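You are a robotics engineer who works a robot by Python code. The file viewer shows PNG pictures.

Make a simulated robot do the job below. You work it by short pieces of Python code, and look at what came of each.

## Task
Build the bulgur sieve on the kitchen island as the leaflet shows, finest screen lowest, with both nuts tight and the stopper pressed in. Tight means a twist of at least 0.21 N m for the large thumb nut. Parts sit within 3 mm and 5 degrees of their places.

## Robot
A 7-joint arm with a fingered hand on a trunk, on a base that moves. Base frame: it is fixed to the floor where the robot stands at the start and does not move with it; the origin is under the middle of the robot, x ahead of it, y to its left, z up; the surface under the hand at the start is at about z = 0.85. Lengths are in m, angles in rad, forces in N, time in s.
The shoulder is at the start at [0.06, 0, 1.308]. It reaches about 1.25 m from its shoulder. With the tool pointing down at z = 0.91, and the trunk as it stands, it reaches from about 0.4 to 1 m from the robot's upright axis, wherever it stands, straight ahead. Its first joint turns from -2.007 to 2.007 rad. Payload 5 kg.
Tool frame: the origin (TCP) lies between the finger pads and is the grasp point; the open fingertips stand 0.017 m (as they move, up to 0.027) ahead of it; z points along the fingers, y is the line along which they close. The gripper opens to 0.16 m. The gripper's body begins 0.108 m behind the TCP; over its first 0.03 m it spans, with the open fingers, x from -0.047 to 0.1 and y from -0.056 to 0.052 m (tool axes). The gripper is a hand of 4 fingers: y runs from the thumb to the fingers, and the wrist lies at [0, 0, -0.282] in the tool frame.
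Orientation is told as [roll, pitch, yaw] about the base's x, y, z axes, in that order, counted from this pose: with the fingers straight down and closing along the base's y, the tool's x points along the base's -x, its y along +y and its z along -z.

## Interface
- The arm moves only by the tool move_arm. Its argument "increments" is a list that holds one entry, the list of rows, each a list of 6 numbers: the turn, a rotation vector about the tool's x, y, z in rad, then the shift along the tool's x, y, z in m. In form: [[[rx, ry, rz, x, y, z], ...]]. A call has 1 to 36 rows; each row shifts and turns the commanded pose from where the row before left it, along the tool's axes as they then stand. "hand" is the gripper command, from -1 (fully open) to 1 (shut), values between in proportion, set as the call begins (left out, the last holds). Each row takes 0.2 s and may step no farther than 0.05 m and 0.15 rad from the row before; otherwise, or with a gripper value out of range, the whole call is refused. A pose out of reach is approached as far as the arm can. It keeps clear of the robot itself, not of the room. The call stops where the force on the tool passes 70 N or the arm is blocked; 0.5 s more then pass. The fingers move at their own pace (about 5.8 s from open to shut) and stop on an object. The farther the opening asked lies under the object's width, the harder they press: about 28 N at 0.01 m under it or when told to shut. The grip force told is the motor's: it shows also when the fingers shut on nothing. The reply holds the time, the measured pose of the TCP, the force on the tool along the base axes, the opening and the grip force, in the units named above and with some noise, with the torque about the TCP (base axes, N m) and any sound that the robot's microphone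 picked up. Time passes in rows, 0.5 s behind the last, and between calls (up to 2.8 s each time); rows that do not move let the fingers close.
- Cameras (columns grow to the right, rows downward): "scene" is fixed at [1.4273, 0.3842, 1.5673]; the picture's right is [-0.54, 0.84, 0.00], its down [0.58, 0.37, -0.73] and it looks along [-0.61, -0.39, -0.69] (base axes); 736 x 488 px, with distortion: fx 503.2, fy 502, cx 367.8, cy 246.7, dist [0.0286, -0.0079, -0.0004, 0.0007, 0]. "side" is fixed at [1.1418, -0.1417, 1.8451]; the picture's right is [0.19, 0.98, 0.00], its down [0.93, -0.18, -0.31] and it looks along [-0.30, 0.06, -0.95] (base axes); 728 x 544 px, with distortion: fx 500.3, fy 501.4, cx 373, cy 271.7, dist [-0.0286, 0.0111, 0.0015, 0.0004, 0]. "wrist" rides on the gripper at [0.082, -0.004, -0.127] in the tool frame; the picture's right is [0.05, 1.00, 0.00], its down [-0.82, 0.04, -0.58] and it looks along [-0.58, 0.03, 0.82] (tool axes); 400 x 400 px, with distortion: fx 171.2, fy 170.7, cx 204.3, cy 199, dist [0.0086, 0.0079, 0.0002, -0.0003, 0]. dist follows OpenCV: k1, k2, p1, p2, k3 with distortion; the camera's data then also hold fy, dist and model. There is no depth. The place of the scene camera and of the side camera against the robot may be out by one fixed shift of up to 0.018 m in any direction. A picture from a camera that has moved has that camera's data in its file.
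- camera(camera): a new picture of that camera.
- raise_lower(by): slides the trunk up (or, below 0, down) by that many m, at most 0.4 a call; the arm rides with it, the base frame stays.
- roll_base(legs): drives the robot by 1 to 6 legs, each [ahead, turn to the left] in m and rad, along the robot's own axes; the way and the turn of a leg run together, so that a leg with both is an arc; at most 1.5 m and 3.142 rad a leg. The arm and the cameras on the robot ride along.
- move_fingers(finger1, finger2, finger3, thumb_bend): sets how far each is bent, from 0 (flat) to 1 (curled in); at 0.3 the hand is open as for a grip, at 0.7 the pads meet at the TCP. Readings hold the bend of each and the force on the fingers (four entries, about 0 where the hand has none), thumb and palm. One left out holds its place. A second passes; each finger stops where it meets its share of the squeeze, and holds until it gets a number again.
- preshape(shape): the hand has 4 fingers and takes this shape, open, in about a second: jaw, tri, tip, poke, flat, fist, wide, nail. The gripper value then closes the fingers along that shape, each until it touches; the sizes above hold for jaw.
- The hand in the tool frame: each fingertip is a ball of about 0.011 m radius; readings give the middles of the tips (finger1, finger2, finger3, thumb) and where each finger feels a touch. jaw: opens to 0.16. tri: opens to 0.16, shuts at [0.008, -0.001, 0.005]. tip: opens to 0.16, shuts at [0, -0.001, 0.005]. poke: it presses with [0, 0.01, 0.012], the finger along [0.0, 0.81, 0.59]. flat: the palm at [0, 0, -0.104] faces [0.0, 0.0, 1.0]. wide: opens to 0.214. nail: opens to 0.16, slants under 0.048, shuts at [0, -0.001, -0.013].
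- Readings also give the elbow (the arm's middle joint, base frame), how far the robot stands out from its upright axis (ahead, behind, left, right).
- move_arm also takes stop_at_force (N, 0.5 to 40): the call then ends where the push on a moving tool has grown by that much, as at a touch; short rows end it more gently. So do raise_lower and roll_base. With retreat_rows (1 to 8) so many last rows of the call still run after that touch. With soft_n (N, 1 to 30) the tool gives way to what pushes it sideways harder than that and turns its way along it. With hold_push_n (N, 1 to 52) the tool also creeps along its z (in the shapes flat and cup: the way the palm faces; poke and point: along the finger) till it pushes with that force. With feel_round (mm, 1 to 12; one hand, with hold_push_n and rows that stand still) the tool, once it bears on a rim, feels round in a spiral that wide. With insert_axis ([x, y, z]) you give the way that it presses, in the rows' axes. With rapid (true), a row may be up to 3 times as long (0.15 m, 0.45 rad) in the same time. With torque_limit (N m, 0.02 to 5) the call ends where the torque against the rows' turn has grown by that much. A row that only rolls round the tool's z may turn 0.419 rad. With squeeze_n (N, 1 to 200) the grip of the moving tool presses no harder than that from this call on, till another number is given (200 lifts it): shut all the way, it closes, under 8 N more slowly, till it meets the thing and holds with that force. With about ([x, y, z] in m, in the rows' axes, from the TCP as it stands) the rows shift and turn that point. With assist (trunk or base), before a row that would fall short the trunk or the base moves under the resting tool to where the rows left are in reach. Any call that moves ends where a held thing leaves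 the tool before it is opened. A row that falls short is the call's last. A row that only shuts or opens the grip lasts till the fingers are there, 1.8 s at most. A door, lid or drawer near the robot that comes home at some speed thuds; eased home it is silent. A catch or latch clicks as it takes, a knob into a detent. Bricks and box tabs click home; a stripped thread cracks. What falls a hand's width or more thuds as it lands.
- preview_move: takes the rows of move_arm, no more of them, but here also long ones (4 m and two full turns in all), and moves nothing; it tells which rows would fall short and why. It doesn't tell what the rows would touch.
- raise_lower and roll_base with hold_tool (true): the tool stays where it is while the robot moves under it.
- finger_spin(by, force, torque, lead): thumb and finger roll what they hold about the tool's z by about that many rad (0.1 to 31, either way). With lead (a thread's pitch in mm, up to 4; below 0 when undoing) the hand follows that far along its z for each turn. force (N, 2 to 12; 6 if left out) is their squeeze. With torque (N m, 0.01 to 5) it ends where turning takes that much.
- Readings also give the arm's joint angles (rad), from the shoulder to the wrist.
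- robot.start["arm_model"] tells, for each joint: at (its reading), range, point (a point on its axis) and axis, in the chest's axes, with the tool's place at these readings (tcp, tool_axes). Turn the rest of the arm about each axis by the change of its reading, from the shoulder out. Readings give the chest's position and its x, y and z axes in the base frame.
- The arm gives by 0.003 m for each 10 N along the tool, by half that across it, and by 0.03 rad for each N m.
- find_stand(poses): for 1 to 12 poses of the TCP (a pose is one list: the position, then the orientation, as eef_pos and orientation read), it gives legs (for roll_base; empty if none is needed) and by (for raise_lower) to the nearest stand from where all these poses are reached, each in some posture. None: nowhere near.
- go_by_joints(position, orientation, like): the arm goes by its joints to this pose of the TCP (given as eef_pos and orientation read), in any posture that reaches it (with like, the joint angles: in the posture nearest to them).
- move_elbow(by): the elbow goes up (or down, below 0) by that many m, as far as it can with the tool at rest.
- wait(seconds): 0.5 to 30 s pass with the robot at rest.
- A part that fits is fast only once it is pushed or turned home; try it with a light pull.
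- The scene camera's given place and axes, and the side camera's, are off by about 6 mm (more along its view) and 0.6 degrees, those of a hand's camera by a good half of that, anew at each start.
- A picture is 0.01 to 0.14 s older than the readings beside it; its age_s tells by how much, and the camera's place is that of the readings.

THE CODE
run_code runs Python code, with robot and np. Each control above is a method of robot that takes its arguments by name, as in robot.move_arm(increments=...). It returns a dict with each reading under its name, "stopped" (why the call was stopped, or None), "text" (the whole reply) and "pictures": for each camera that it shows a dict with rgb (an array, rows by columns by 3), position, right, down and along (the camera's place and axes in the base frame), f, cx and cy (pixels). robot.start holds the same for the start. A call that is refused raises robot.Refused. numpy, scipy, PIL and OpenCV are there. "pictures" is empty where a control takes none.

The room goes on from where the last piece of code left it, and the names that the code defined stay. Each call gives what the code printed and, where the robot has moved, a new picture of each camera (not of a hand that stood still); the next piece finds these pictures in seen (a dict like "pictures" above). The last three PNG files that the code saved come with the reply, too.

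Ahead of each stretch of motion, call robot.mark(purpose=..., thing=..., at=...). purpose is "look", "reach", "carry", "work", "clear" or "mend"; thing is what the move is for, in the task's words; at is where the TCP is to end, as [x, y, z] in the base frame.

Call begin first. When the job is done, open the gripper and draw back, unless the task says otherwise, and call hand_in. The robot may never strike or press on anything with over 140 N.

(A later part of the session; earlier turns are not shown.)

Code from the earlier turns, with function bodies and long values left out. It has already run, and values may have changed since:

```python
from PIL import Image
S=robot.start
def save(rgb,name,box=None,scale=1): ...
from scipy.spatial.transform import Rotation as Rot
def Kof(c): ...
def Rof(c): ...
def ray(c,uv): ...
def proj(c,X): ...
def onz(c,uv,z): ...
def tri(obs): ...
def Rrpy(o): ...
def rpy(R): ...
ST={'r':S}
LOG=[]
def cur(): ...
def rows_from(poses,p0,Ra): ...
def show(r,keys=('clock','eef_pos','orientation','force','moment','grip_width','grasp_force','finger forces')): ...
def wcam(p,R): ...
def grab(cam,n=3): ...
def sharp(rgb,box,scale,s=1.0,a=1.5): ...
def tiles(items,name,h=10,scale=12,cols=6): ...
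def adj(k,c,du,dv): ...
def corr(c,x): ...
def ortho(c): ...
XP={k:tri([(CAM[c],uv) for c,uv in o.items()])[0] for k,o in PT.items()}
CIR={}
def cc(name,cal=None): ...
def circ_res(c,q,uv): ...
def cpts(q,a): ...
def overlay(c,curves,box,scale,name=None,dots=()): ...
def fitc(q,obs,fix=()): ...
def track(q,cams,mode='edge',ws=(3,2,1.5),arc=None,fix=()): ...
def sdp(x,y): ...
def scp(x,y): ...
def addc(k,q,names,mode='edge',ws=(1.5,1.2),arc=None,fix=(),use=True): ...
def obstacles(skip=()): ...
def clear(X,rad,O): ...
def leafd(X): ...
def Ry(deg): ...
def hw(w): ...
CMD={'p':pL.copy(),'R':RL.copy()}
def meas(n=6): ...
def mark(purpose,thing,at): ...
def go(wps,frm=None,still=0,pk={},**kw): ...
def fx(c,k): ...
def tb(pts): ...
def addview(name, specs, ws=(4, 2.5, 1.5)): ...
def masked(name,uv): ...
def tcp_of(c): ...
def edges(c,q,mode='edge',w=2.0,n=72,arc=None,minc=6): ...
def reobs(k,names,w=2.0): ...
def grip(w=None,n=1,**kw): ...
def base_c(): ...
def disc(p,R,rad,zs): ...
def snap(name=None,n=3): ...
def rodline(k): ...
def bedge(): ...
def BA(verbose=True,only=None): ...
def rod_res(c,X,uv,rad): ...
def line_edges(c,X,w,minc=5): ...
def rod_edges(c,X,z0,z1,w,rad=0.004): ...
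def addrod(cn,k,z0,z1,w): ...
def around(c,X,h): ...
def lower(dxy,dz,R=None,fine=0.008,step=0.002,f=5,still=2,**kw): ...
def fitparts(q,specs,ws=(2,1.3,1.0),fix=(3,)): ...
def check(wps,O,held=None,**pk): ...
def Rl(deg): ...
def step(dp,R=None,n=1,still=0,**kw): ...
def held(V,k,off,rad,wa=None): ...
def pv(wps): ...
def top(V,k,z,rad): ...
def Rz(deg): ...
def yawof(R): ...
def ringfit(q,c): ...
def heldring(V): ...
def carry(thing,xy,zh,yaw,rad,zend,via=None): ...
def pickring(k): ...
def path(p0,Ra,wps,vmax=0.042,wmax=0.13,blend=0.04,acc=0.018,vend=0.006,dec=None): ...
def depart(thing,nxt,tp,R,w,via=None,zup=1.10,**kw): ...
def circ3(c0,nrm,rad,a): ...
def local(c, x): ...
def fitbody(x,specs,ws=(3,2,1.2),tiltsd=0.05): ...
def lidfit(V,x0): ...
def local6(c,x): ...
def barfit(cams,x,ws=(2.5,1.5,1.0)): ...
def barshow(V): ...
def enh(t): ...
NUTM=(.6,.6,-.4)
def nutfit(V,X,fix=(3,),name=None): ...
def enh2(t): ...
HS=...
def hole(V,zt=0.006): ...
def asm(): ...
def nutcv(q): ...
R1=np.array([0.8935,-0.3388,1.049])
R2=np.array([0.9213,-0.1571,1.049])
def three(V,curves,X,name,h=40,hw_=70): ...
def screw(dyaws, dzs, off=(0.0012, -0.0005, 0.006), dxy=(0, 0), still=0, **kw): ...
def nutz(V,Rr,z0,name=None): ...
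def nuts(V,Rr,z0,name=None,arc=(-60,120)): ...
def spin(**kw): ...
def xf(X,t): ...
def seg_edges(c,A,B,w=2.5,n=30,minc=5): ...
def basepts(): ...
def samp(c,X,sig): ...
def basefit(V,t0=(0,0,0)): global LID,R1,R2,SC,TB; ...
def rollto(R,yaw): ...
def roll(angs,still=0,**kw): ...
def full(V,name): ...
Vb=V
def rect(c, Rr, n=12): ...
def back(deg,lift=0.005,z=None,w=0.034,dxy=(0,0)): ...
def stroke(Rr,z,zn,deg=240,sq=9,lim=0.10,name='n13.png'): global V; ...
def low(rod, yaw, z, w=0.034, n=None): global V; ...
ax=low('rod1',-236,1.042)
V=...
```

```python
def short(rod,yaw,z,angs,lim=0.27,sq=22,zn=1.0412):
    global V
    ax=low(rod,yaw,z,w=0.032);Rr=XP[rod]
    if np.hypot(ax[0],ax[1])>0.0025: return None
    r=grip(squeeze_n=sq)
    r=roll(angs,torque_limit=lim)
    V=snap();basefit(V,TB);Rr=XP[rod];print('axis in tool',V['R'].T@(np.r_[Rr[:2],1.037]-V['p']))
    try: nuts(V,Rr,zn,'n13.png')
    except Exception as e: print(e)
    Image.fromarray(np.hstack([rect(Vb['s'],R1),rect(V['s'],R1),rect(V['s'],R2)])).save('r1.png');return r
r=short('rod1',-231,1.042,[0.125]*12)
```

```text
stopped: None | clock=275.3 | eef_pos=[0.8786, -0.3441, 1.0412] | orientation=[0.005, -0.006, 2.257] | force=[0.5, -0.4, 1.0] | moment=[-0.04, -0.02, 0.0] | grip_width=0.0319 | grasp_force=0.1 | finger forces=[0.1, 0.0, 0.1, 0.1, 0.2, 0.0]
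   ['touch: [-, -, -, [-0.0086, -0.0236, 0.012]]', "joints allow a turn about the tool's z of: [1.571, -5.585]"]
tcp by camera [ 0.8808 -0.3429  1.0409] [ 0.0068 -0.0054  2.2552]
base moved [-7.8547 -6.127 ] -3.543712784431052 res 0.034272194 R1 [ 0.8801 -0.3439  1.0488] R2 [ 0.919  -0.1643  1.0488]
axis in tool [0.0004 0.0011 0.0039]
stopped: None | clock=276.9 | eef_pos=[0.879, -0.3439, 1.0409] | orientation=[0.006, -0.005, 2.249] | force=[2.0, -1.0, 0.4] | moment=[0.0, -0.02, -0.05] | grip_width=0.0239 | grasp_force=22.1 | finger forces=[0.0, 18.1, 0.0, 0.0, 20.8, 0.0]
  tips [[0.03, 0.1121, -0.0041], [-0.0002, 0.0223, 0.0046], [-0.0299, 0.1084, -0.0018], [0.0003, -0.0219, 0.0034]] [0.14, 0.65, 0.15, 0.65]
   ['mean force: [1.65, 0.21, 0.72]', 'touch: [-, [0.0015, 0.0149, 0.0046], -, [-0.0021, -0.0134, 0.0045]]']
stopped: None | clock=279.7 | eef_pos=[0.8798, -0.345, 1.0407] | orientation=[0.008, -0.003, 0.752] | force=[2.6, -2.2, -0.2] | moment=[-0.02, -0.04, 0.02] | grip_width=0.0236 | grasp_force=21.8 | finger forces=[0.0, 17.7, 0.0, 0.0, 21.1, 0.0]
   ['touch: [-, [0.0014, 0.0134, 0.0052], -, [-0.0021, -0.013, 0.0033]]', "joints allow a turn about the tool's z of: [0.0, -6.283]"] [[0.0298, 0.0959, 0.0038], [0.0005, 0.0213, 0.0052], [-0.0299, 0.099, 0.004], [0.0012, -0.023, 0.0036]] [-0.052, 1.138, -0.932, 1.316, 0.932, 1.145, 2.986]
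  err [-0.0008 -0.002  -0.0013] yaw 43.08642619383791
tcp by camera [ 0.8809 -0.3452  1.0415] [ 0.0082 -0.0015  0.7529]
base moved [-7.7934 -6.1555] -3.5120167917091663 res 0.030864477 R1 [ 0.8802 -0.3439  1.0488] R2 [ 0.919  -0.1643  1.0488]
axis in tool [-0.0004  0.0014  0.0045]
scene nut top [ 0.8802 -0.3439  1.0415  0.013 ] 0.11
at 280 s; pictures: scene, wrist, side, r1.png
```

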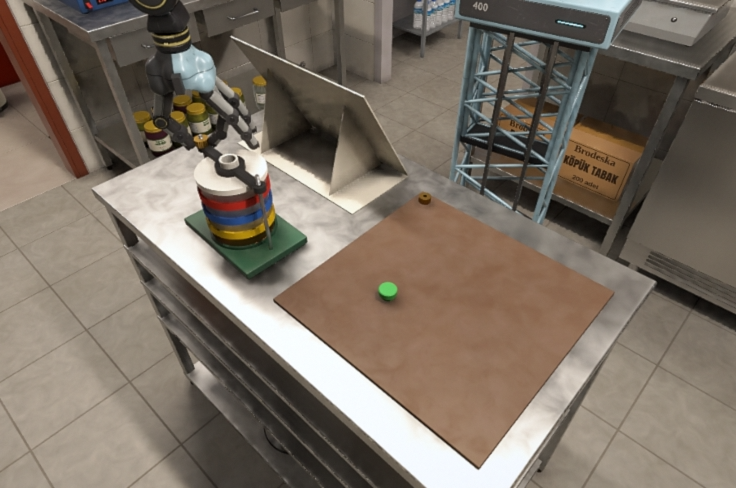

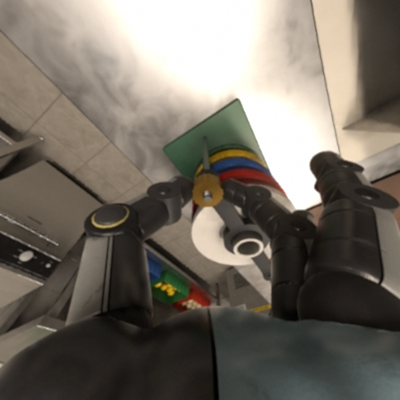

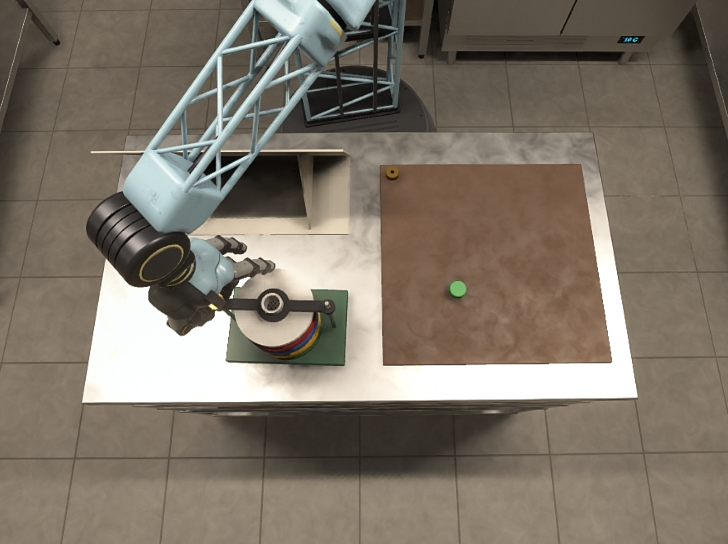

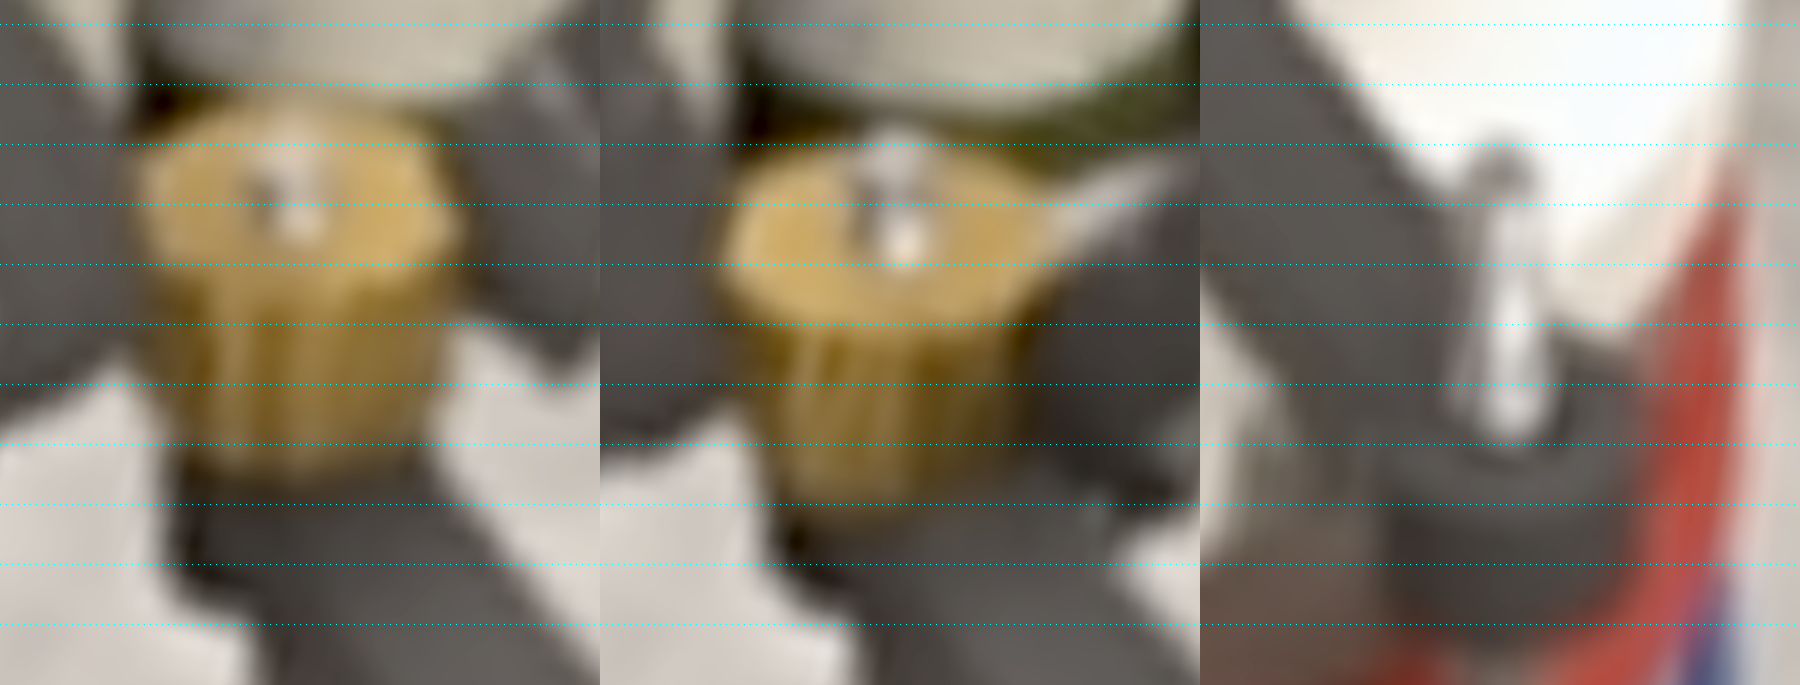

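```python
r=short('rod1',-232,1.042,[0.125]*12)
```

```text
stopped: None | clock=282.0 | eef_pos=[0.8797, -0.3433, 1.0426] | orientation=[0.009, -0.004, 2.237] | force=[0.6, -0.4, 0.2] | moment=[-0.04, 0.03, 0.03] | grip_width=0.0315 | grasp_force=0.1 | finger forces=[0.0, 0.1, 0.1, 0.0, 0.0, 0.1]
   ["joints allow a turn about the tool's z of: [1.571, -5.585]"]
tcp by camera [ 0.8818 -0.3431  1.042 ] [ 0.0068 -0.0046  2.2349]
base moved [-7.8718 -6.1334] -3.5567943828525386 res 0.034660816 R1 [ 0.8801 -0.3439  1.0488] R2 [ 0.919  -0.1643  1.0488]
axis in tool [-0.0004  0.0018  0.005 ]
stopped: None | clock=283.6 | eef_pos=[0.8796, -0.3443, 1.0406] | orientation=[0.006, -0.004, 2.229] | force=[-0.2, -1.6, 0.7] | moment=[0.01, 0.01, -0.01] | grip_width=0.0232 | grasp_force=9.9 | finger forces=[0.0, 10.5, 0.0, 0.1, 10.6, 0.1]
  tips [[0.0296, 0.1073, -0.0032], [-0.0002, 0.0219, 0.006], [-0.0303, 0.1079, -0.0022], [0.0005, -0.0233, 0.0041]] [0.16, 0.64, 0.16, 0.64]
   ['mean force: [0.16, -0.72, 0.18]', 'touch: [-, [-0.0013, 0.0153, 0.0057], -, [0.0003, -0.0139, 0.0045]]']
stopped: None | clock=286.5 | eef_pos=[0.8792, -0.3445, 1.0401] | orientation=[0.008, 0.003, 0.731] | force=[0.4, -2.6, -0.1] | moment=[0.01, 0.02, 0.01] | grip_width=0.022 | grasp_force=20.8 | finger forces=[0.0, 19.2, 0.0, 0.0, 21.1, 0.1]
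   ['touch: [-, [-0.0009, 0.0142, 0.0049], -, [0.0023, -0.0141, 0.0034]]', "joints allow a turn about the tool's z of: [0.0, -6.283]"] [[0.0299, 0.095, 0.0054], [0.0008, 0.0206, 0.0063], [-0.0303, 0.0943, 0.0037], [0.0005, -0.0233, 0.0041]] [-0.061, 1.15, -0.951, 1.314, 0.949, 1.159, 3.0]
  err [-0.0014 -0.0015 -0.0019] yaw 41.88321482406318
tcp by camera [ 0.8803 -0.3447  1.0404] [ 0.0095 -0.0003  0.7318]
base moved [-7.7863 -6.1478] -3.516041876292078 res 0.031137466 R1 [ 0.8802 -0.3439  1.0488] R2 [ 0.9191 -0.1643  1.0488]
axis in tool [-0.0005  0.0006  0.0034]
scene nut top [ 0.8802 -0.3439  1.0413  0.013 ] 0.11
at 287 s; pictures: scene, wrist, side, r1.png
```

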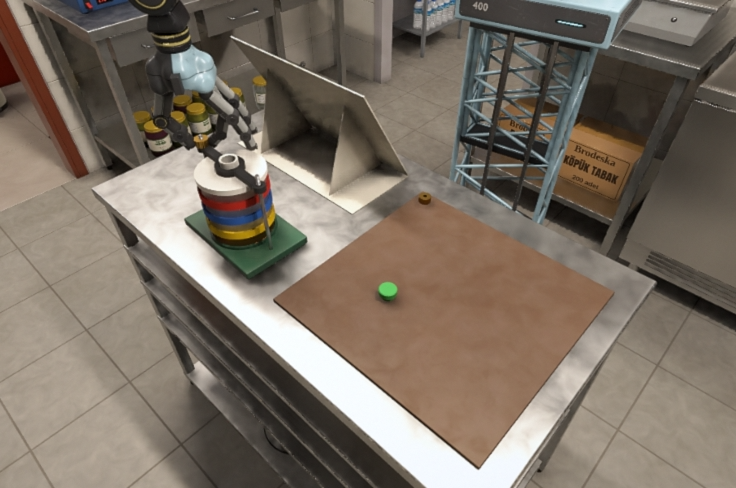

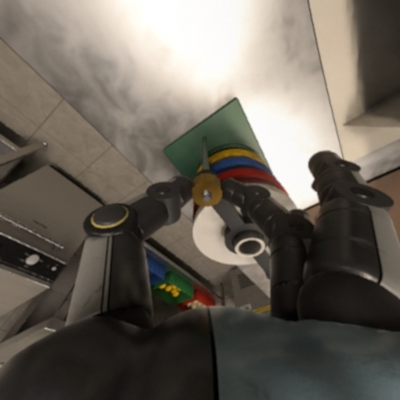

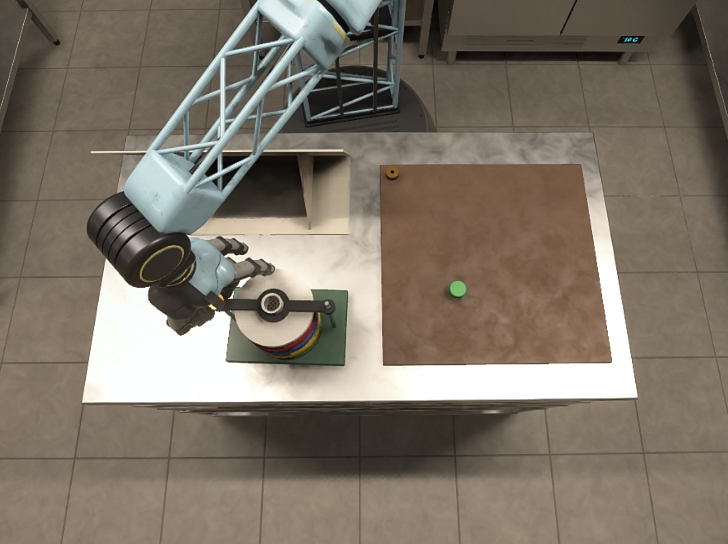

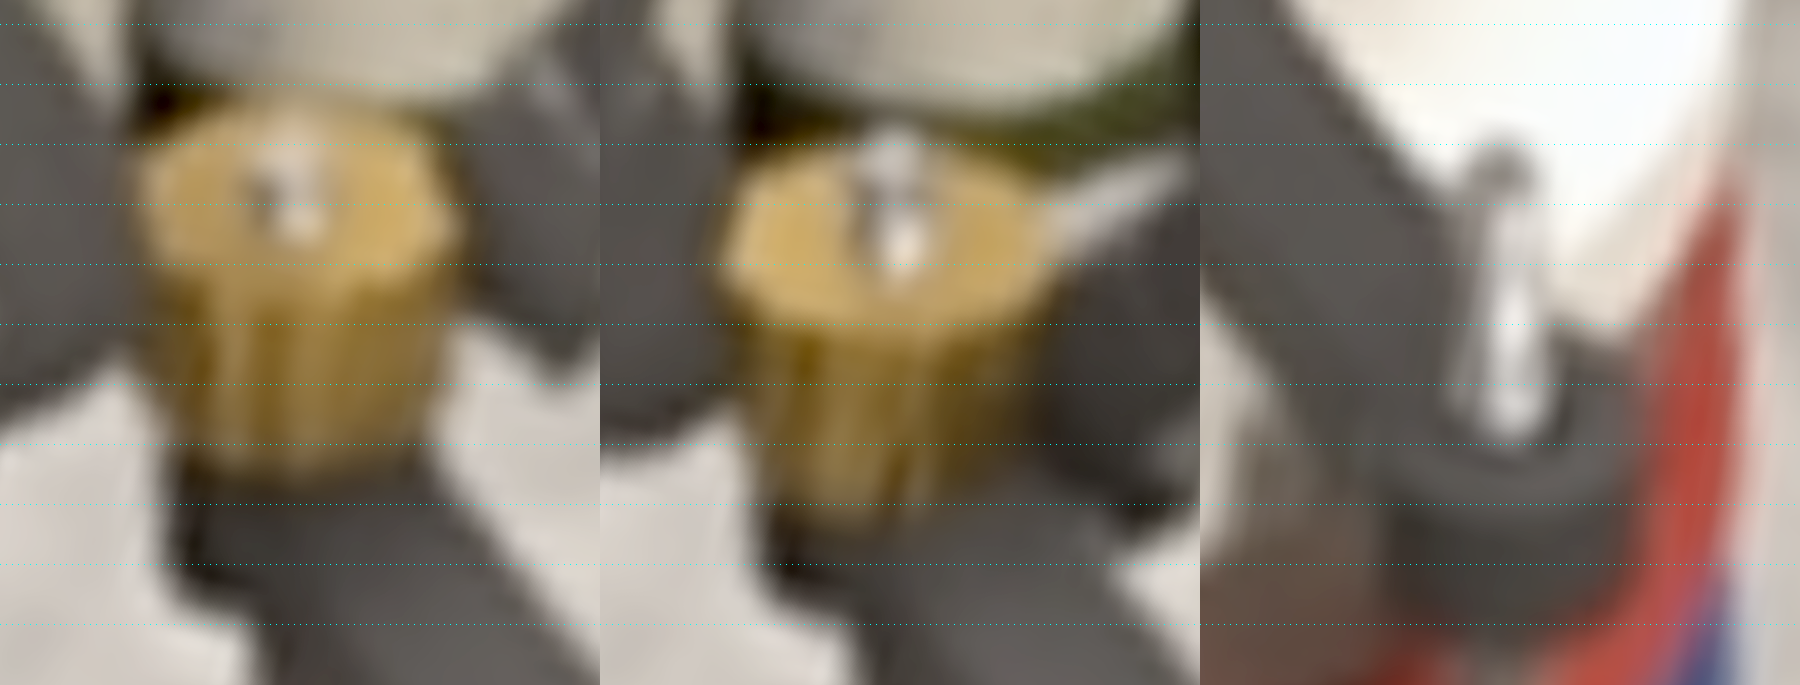

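```python
def barlift(V):
    a=rect(Vb['s'],R2)[440:680,220:420].mean((1,2));b=rect(V['s'],R2)[:,220:420].mean((1,2))
    e=[np.std(a[:-30]-b[440+d:650+d]) for d in range(-60,30)];return -(np.argmin(e)-60)/12
print('bar lift mm',barlift(V))
for i in range(2):
    r=short('rod1',-232,1.042,[0.125]*12,zn=1.041);bl=barlift(V);print('bar lift mm',bl)
    if r is None or r['stopped'] or r['moment'][2]>0.1 or bl>0.7: break
```

```text
bar lift mm 0.0
stopped: None | clock=289.2 | eef_pos=[0.8791, -0.3445, 1.0411] | orientation=[0.002, -0.004, 2.242] | force=[0.4, -0.2, -0.1] | moment=[-0.01, -0.01, 0.03] | grip_width=0.0315 | grasp_force=0.1 | finger forces=[0.0, 0.1, 0.0, 0.1, 0.2, 0.1]
   ["joints allow a turn about the tool's z of: [1.571, -5.585]"]
tcp by camera [ 0.8806 -0.3433  1.0418] [ 0.0037 -0.0054  2.2399]
base moved [-7.8634 -6.1211] -3.5523632471721567 res 0.034526348 R1 [ 0.8801 -0.3439  1.0488] R2 [ 0.919  -0.1643  1.0488]
axis in tool [0.0001 0.0007 0.0048]
stopped: None | clock=290.7 | eef_pos=[0.8791, -0.3443, 1.0406] | orientation=[0.002, -0.005, 2.234] | force=[0.7, -1.0, 0.4] | moment=[-0.02, 0.05, -0.04] | grip_width=0.0214 | grasp_force=21.5 | finger forces=[0.0, 20.4, 0.1, 0.0, 20.4, 0.1]
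  tips [[0.0305, 0.1099, -0.0029], [-0.0004, 0.0208, 0.006], [-0.0291, 0.1101, -0.0027], [0.0009, -0.0226, 0.0044]] [0.14, 0.65, 0.14, 0.65]
   ['mean force: [0.34, -0.46, 0.44]', 'touch: [-, [0.0001, 0.0134, 0.0064], -, [-0.0013, -0.0143, 0.0049]]']
stopped: None | clock=293.7 | eef_pos=[0.8795, -0.3445, 1.0401] | orientation=[0.006, 0.002, 0.731] | force=[-1.0, -2.6, -0.3] | moment=[0.0, 0.04, 0.03] | grip_width=0.0212 | grasp_force=21.5 | finger forces=[0.0, 20.5, 0.0, 0.0, 22.0, 0.1]
   ['touch: [-, [0.0002, 0.0132, 0.0067], -, [0.0, -0.0132, 0.0044]]', "joints allow a turn about the tool's z of: [0.0, -6.283]"] [[0.0298, 0.0998, 0.0034], [-0.0004, 0.0208, 0.006], [-0.0303, 0.0965, 0.004], [0.0009, -0.0226, 0.0044]] [-0.061, 1.148, -0.949, 1.314, 0.946, 1.154, 3.002]
  err [-0.0011 -0.0015 -0.0019] yaw 41.88321482406318
tcp by camera [ 0.881  -0.3444  1.0401] [0.0082 0.0027 0.7309]
base moved [-7.793  -6.1247] -3.5101513802345665 res 0.0327394 R1 [ 0.8802 -0.3439  1.0488] R2 [ 0.919  -0.1642  1.0488]
axis in tool [0.0002 0.0009 0.0031]
scene nut top [ 0.8802 -0.3439  1.041   0.013 ] 0.09
bar lift mm 0.0
stopped: None | clock=296.1 | eef_pos=[0.8803, -0.3437, 1.0416] | orientation=[0.003, -0.003, 2.241] | force=[0.5, -0.3, 0.3] | moment=[-0.03, 0.0, 0.04] | grip_width=0.0319 | grasp_force=0.1 | finger forces=[0.0, 0.0, 0.0, 0.1, 0.4, 0.1]
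   ['touch: [-, -, -, [-0.0072, -0.0222, 0.0107]]', "joints allow a turn about the tool's z of: [1.571, -5.585]"]
tcp by camera [ 0.8816 -0.343   1.04  ] [ 0.0062 -0.0026  2.2384]
base moved [-7.8522 -6.1187] -3.5476359746609747 res 0.034941196 R1 [ 0.8801 -0.3439  1.0488] R2 [ 0.919  -0.1642  1.0488]
axis in tool [-0.0002  0.0017  0.003 ]
stopped: None | clock=297.5 | eef_pos=[0.8797, -0.345, 1.0409] | orientation=[0.002, -0.003, 2.231] | force=[-2.3, -1.8, 0.6] | moment=[0.03, 0.04, -0.04] | grip_width=0.0265 | grasp_force=22.4 | finger forces=[0.0, 19.3, 0.1, 0.0, 16.9, 0.1]
  tips [[0.0301, 0.1071, -0.0005], [0.0005, 0.0218, 0.0049], [-0.0301, 0.1076, -0.0033], [0.0006, -0.0225, 0.0026]] [0.16, 0.65, 0.16, 0.64]
   ['mean force: [-0.95, -1.11, 0.18]', 'touch: [-, [-0.0002, 0.0142, 0.0053], -, [-0.0011, -0.0146, 0.0035]]']
stopped: None | clock=300.4 | eef_pos=[0.8795, -0.3434, 1.0397] | orientation=[0.008, -0.001, 0.736] | force=[0.5, -2.9, 0.9] | moment=[0.03, 0.02, 0.04] | grip_width=0.0253 | grasp_force=21.4 | finger forces=[0.0, 17.2, 0.0, 0.0, 19.8, 0.0]
   ['touch: [-, [0.0015, 0.0126, 0.004], -, [-0.0011, -0.0141, 0.0029]]', "joints allow a turn about the tool's z of: [0.0, -6.283]"] [[0.03, 0.0968, 0.004], [0.0, 0.0197, 0.0049], [-0.0298, 0.0945, 0.0046], [-0.0005, -0.024, 0.0025]] [-0.059, 1.147, -0.946, 1.318, 0.946, 1.152, 2.998]
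  err [-0.0011 -0.0004 -0.0023] yaw 42.16969372162859
tcp by camera [ 0.8802 -0.3424  1.0401] [0.0117 0.0002 0.7354]
base moved [-7.7886 -6.1227] -3.512932149368348 res 0.031339645 R1 [ 0.8802 -0.3439  1.0488] R2 [ 0.919  -0.1642  1.0488]
axis in tool [ 0.001  -0.0011  0.003 ]
scene nut top [ 0.8802 -0.3439  1.0406  0.013 ] 0.11
bar lift mm 0.0
at 300 s; pictures: scene, wrist, side, r1.png
```

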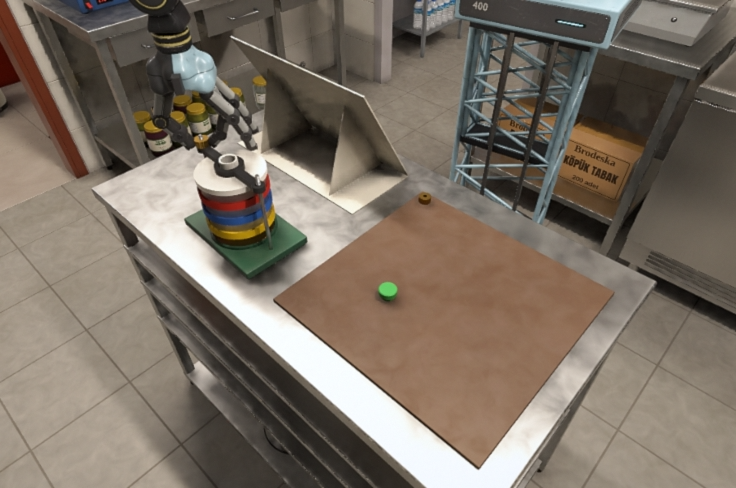

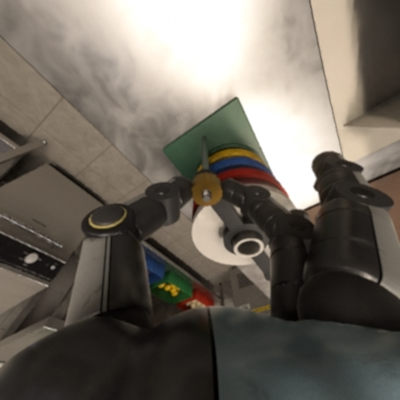

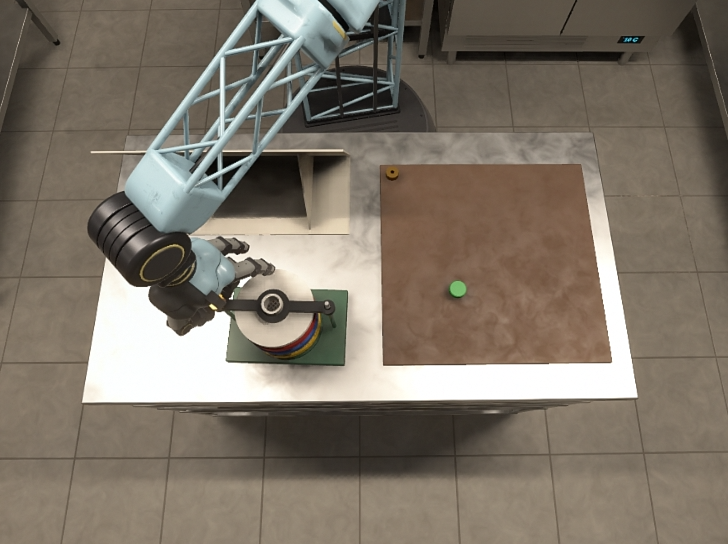

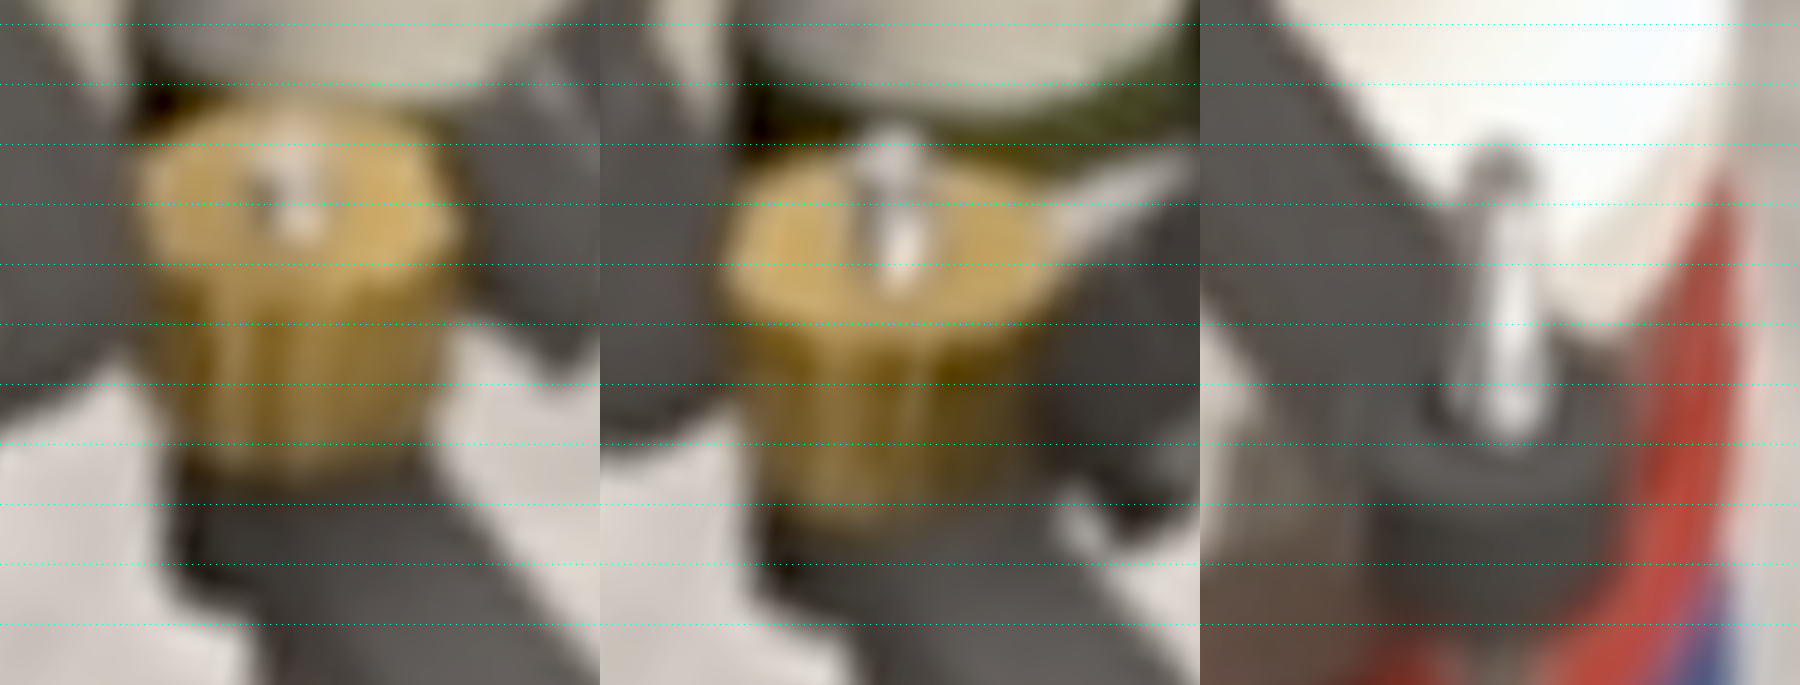

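```python
for i in range(3):
    r=short('rod1',-232,1.0432,[0.125]*12,zn=1.0402);bl=barlift(V);print('bar lift mm',bl)
    if r is None or r['stopped'] or r['moment'][2]>0.1 or bl>0.7: break
```

```text
stopped: None | clock=302.9 | eef_pos=[0.8802, -0.3419, 1.0432] | orientation=[0.007, -0.004, 2.24] | force=[0.1, 0.5, 0.4] | moment=[0.01, 0.01, -0.05] | grip_width=0.0319 | grasp_force=0.2 | finger forces=[0.0, 0.1, 0.1, 0.0, 0.0, 0.0]
   ["joints allow a turn about the tool's z of: [1.571, -5.585]"]
tcp by camera [ 0.8805 -0.3422  1.0426] [ 0.0067 -0.0052  2.2371]
base moved [-7.845  -6.1307] -3.54859501484544 res 0.034270287 R1 [ 0.8801 -0.3439  1.0488] R2 [ 0.919  -0.1643  1.0488]
axis in tool [0.0011 0.0013 0.0056]
stopped: None | clock=304.4 | eef_pos=[0.8797, -0.3443, 1.0419] | orientation=[0.006, -0.004, 2.232] | force=[1.2, 0.7, -0.6] | moment=[0.01, 0.01, -0.02] | grip_width=0.0227 | grasp_force=9.2 | finger forces=[0.0, 10.4, 0.0, 0.0, 11.6, 0.1]
  tips [[0.03, 0.1108, -0.0044], [0.0, 0.022, 0.0062], [-0.0298, 0.1118, -0.0046], [-0.0005, -0.0227, 0.0041]] [0.13, 0.64, 0.13, 0.65]
   ['mean force: [0.51, -0.04, 0.28]', 'touch: [-, [-0.0012, 0.0141, 0.0058], -, [0.001, -0.0138, 0.0053]]']
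stopped: None | clock=307.2 | eef_pos=[0.8792, -0.3453, 1.0415] | orientation=[0.008, -0.002, 0.732] | force=[1.6, -1.7, 0.8] | moment=[0.0, 0.0, 0.04] | grip_width=0.0217 | grasp_force=21.4 | finger forces=[0.0, 19.1, 0.0, 0.1, 21.7, 0.0]
   ['touch: [-, [-0.0017, 0.014, 0.0059], -, [0.0014, -0.0133, 0.0036]]', "joints allow a turn about the tool's z of: [0.0, -6.283]"] [[0.0304, 0.0937, 0.0054], [0.0, 0.0211, 0.0058], [-0.0301, 0.0955, 0.0048], [-0.0005, -0.0227, 0.0041]] [-0.058, 1.143, -0.946, 1.314, 0.942, 1.155, 3.0]
  err [-0.0014 -0.0023 -0.0017] yaw 41.94051060357626
tcp by camera [ 0.8808 -0.3435  1.0414] [ 0.0084 -0.0037  0.734 ]
base moved [-7.7889 -6.1427] -3.5201992226180683 res 0.03039217 R1 [ 0.8802 -0.3439  1.0488] R2 [ 0.9191 -0.1643  1.0488]
axis in tool [0.0008 0.0001 0.0044]
scene nut top [ 0.8802 -0.3439  1.0403  0.013 ] 0.18
bar lift mm 3.4166666666666665
at 307 s; pictures: scene, wrist, side, r1.png
```

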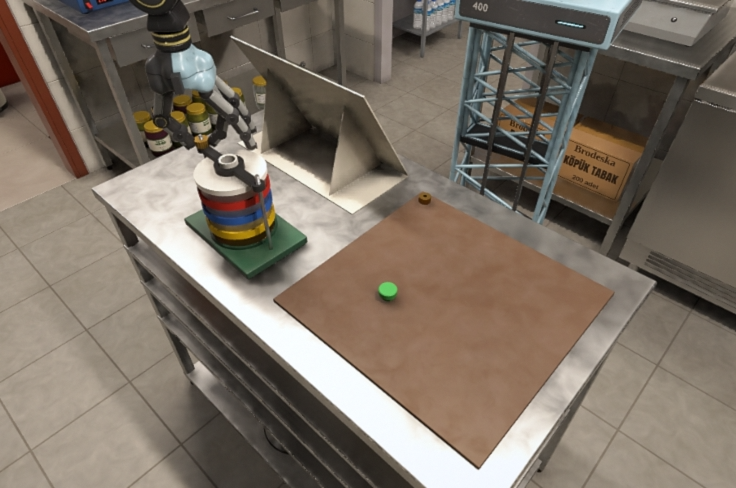

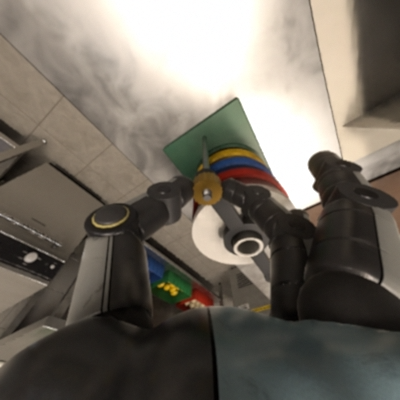

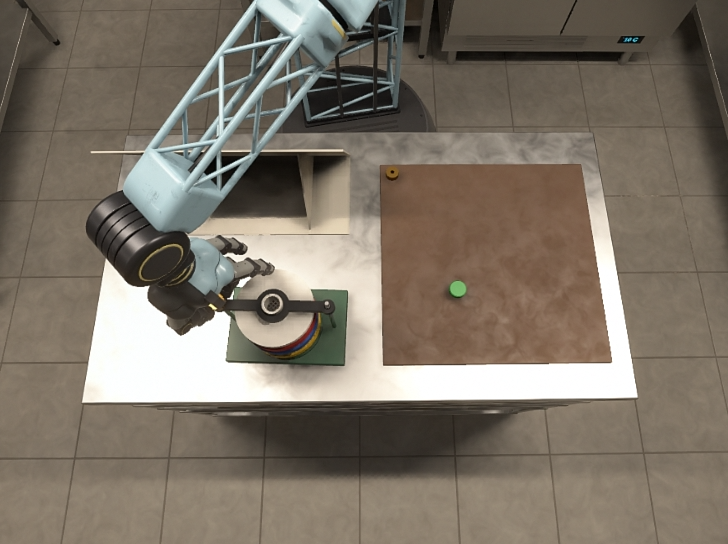

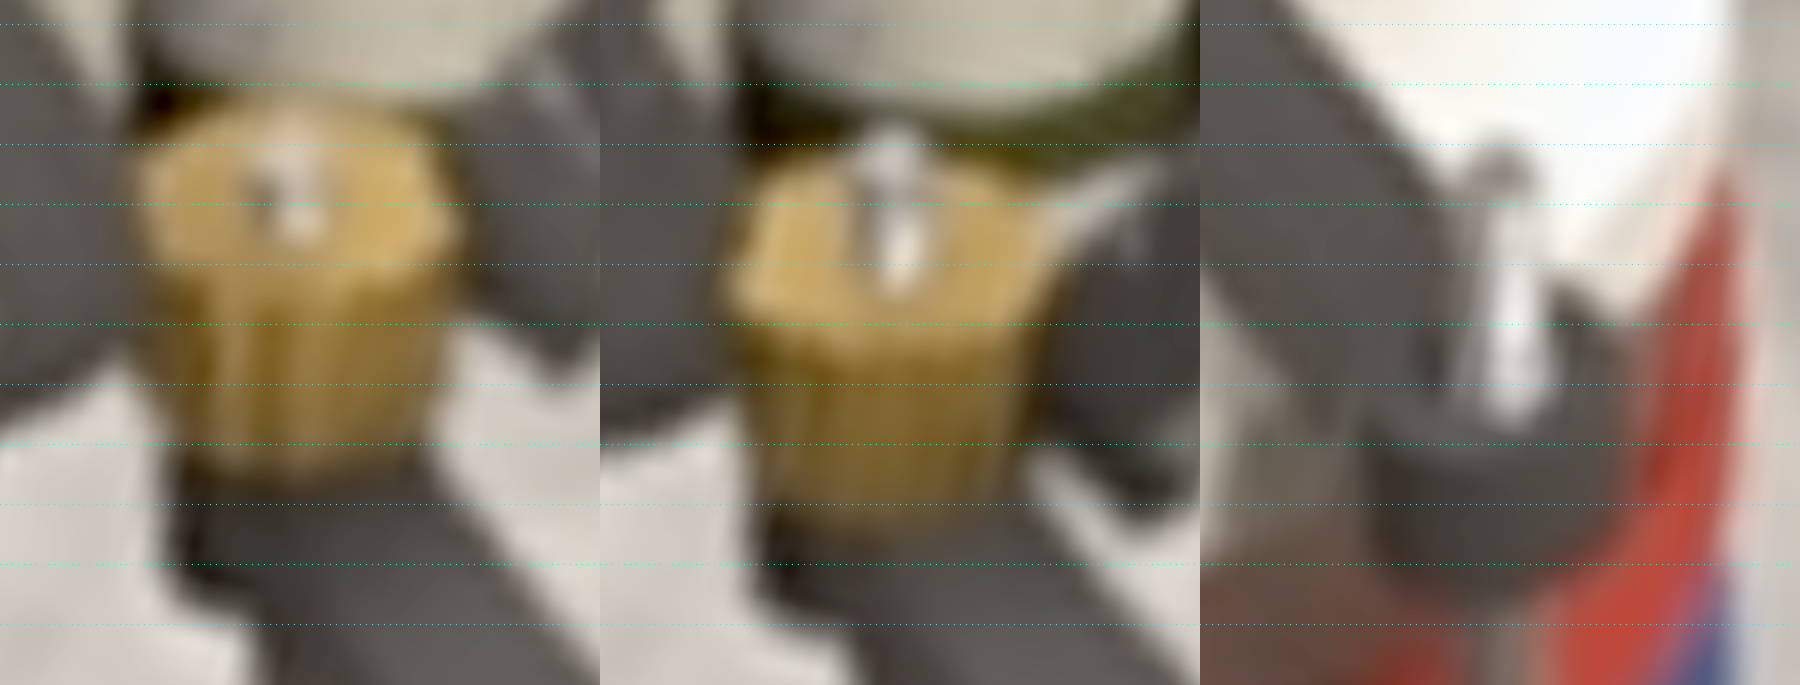

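```python
mark('work','thumb nut',np.r_[R1[:2],1.043])
r=roll([-0.2,-0.3,-0.3,-0.3,-0.18,-0.08])
V=snap();basefit(V,TB);print('bar lift',barlift(V));nuts(V,R1,1.0406,'n13.png')
Image.fromarray(np.hstack([rect(Vb['s'],R2),rect(V['s'],R1),rect(V['s'],R2)])).save('r1.png')
qn,e,o=fitparts(np.r_[0.6059,0.0127,0.872,.013],[(V['s'],NUTM,(110,250)),(V['d'],NUTM,(110,250))],fix=(2,3));print(qn,e,XP['nut1'],CIR['nut1c'])
qh,e,o2=fitparts(np.r_[0.6059,0.0127,0.872,.004],[(V['s'],(-.6,-.6,.4),None),(V['d'],(-.6,-.6,.4),None)],fix=(3,));print(qh,e)
Image.fromarray(np.hstack([overlay(V[k],[np.r_[qh[:3],.013],qh],around(V[k],qh,20),16) for k in 'sd'])).save('n16.png')
```

```text
stopped: None | clock=308.8 | eef_pos=[0.8801, -0.3436, 1.0422] | orientation=[0.0, -0.007, 2.095] | force=[-1.0, 0.0, 0.6] | moment=[-0.03, 0.04, -0.02] | grip_width=0.0219 | grasp_force=9.8 | finger forces=[0.0, 11.3, 0.1, 0.1, 10.7, 0.0]
   ['touch: [-, [-0.0005, 0.0139, 0.0059], -, [0.0013, -0.013, 0.0042]]', "joints allow a turn about the tool's z of: [1.396, -5.76]"] [[0.0304, 0.093, 0.0043], [-0.0002, 0.0223, 0.0064], [-0.0304, 0.0931, 0.0055], [-0.0005, -0.0227, 0.0041]] [0.038, 1.047, -0.724, 1.314, 0.726, 1.052, 1.744]
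  err [-0.0005 -0.0006 -0.001 ] yaw 120.03465807990747
tcp by camera [ 0.8815 -0.3425  1.0424] [ 0.0021 -0.0076  2.096 ]
base moved [-7.8991 -6.1314] -3.5498174698877403 res 0.033786535 R1 [ 0.8801 -0.3439  1.0488] R2 [ 0.919  -0.1643  1.0488]
bar lift 1.3333333333333333
scene nut top [ 0.8801 -0.3439  1.0438  0.013 ] 0.0
[0.605  0.0126 0.872  0.013 ] 0.1 [0.6059 0.0127 0.8716] [0.607  0.0096 0.8741 0.014 ]
[0.6059 0.0127 0.8719 0.004 ] 0.19
at 309 s; pictures: scene, wrist, side, r1.png, n16.png
```

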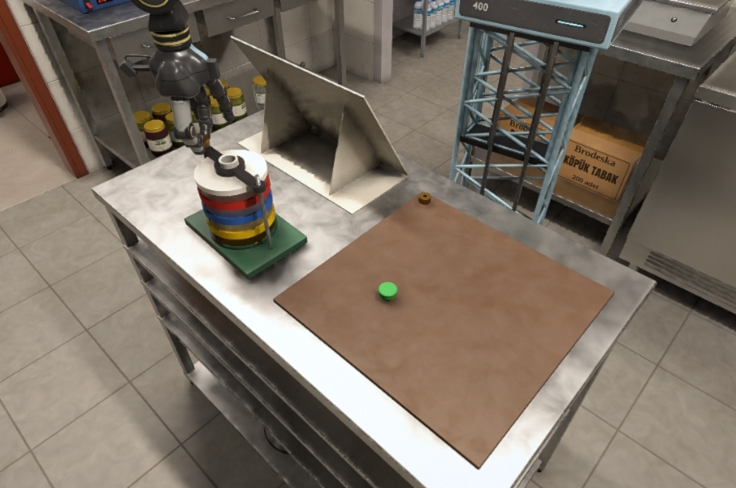

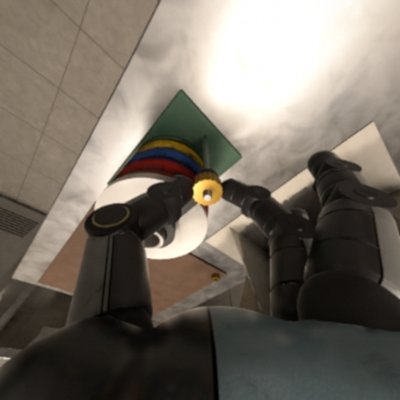

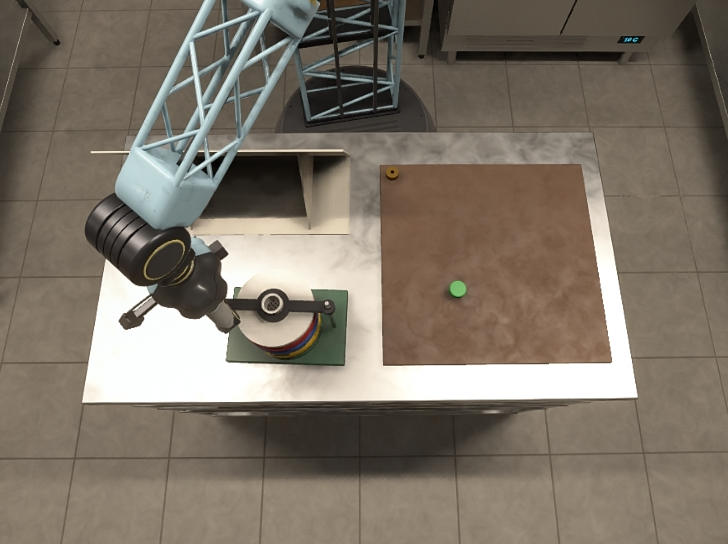

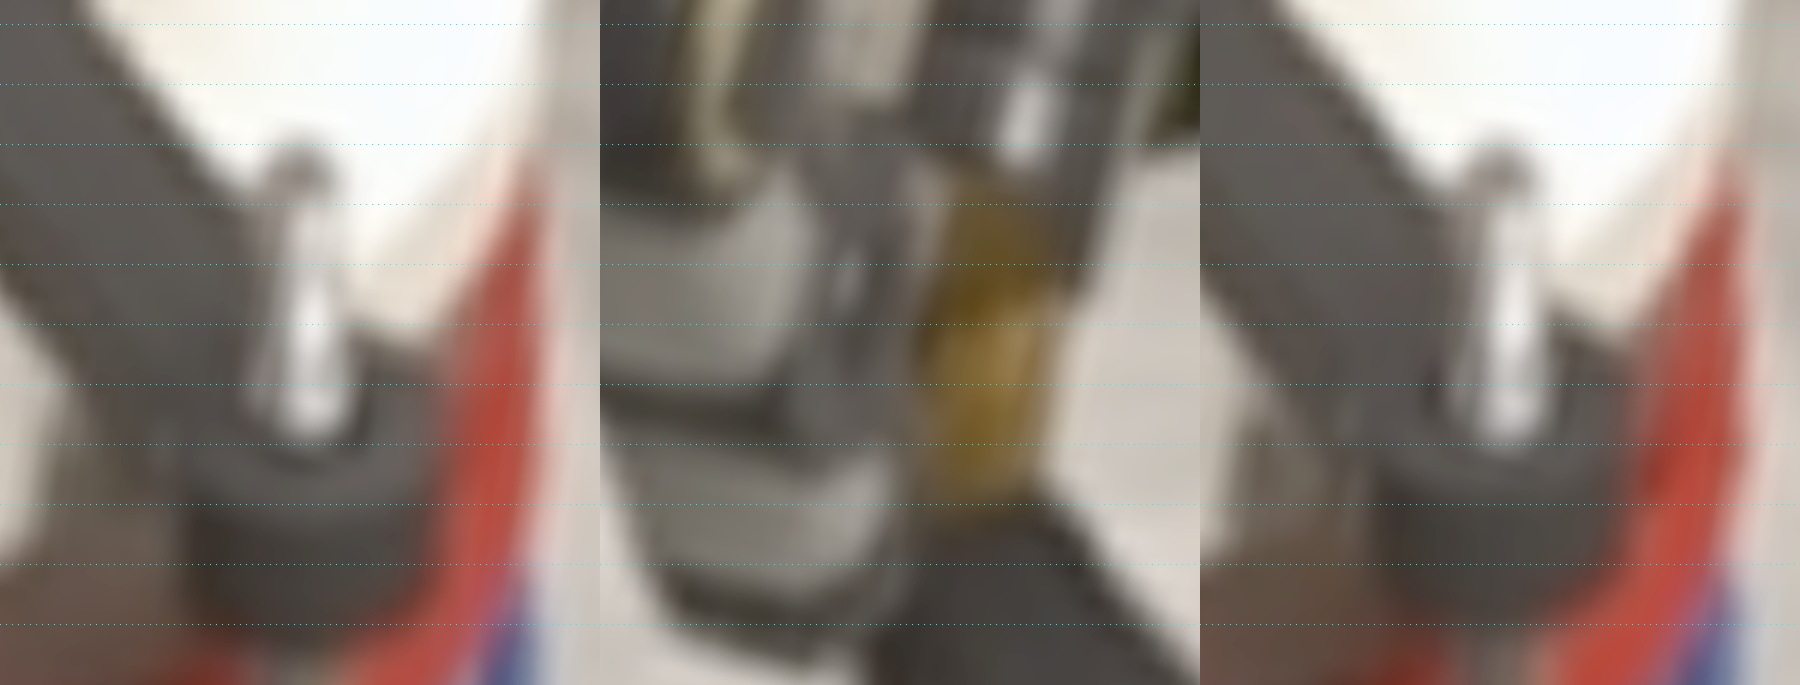

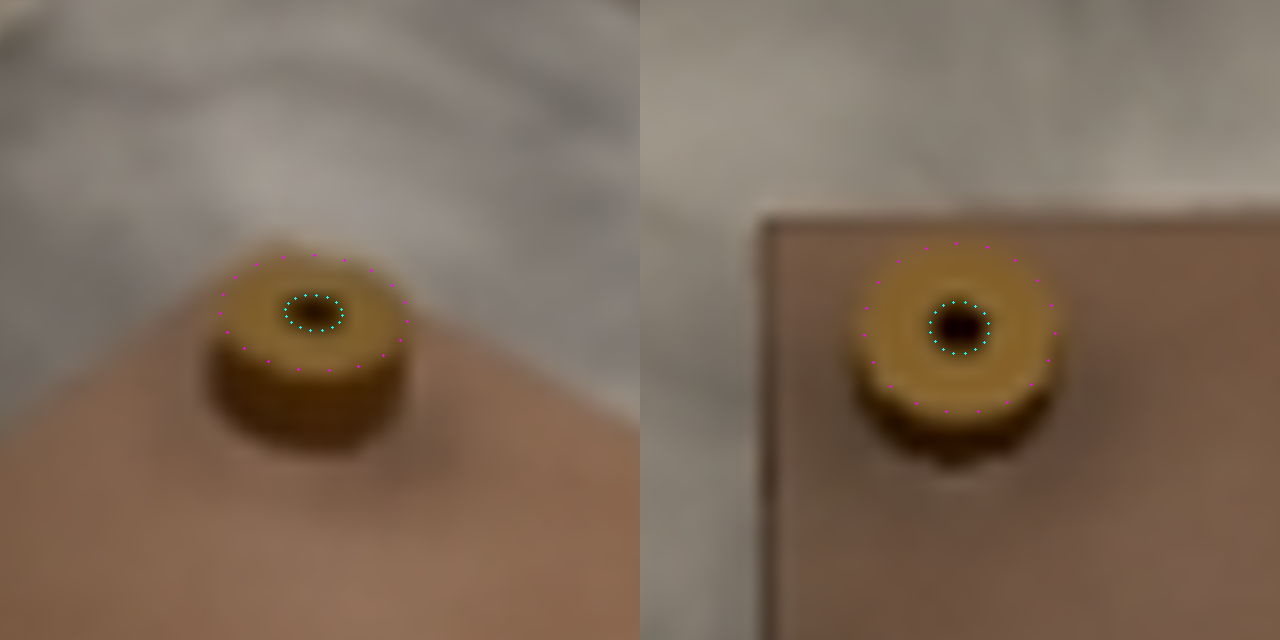

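```python
N2=np.array([0.6059,0.0127])
p0=CMD['p'].copy();Rg=Ry(-75);tp=np.r_[N2+0.001*Rg[:2,1],0.897]
wps=[(np.r_[p0[:2],1.095],CMD['R']),([0.86,-0.12,1.115],Ry(-165)),([0.73,0.06,1.03],Ry(-105)),(tp+[0,0.005,0.055],Rg),(tp,Rg)]
pk=dict(blend=0.05,vmax=0.042,wmax=0.145,acc=0.018,dec=0.008,vend=0.004)
ps=path(p0,CMD['R'],wps,**pk);O=obstacles();print(O.keys(),len(HS))
for p,R_ in ps: print(p,round(yawof(R_)),round(float(leafd(p+HS@R_.T).min()),3))
print(robot.preview_move(increments=[rows_from(ps,p0,CMD['R'])])['text'])
```

```text
dict_keys(['ringA', 'ringB', 'ringC', 'pan', 'yel', 'red', 'blu', 'lid', 'stopc', 'nut1', 'nut2', 'bar', 'rods']) 8
[ 0.8806 -0.343   1.061 ] 120 0.139
[ 0.8802 -0.3387  1.0897] 120 0.131
[ 0.8782 -0.3176  1.0973] 129 0.133
[ 0.876  -0.2932  1.0995] 137 0.137
[ 0.8737 -0.2688  1.1017] 145 0.142
[ 0.8715 -0.2444  1.1038] 153 0.15
[ 0.8692 -0.22    1.106 ] 161 0.158
[ 0.867  -0.1955  1.1082] 170 0.168
[ 0.8647 -0.1711  1.1104] 178 0.17
[ 0.8624 -0.1467  1.1126] -174 0.168
[ 0.8562 -0.1222  1.1113] -166 0.161
[ 0.8436 -0.0977  1.1042] -158 0.147
[ 0.8261 -0.073   1.0928] -149 0.128
[ 0.8083 -0.0484  1.0812] -141 0.11
[ 0.7905 -0.0237  1.0695] -133 0.097
[0.7727 0.0009 1.0579] -125 0.09
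[0.7549 0.0255 1.0463] -116 0.091
[0.7349 0.0453 1.0333] -108 0.095
[0.7085 0.0504 1.0164] -100 0.089
[0.676  0.0416 0.9958] -92 0.076
[0.6423 0.0301 0.9744] -84 0.064
[0.6162 0.0208 0.9545] -77 0.056
[0.6073 0.0163 0.9322] -75 0.048
[0.6069 0.0144 0.9128] -75 0.043
[0.6069 0.0133 0.9009] -75 0.04
[0.6069 0.013  0.897 ] -75 0.039
every row is in reach
fingertips at the last pose, as now bent (base frame): [[0.686, 0.066, 0.894], [0.626, 0.018, 0.893], [0.702, 0.008, 0.894], [0.582, 0.007, 0.895]]
at 309 s; pictures: scene, wrist, side
```

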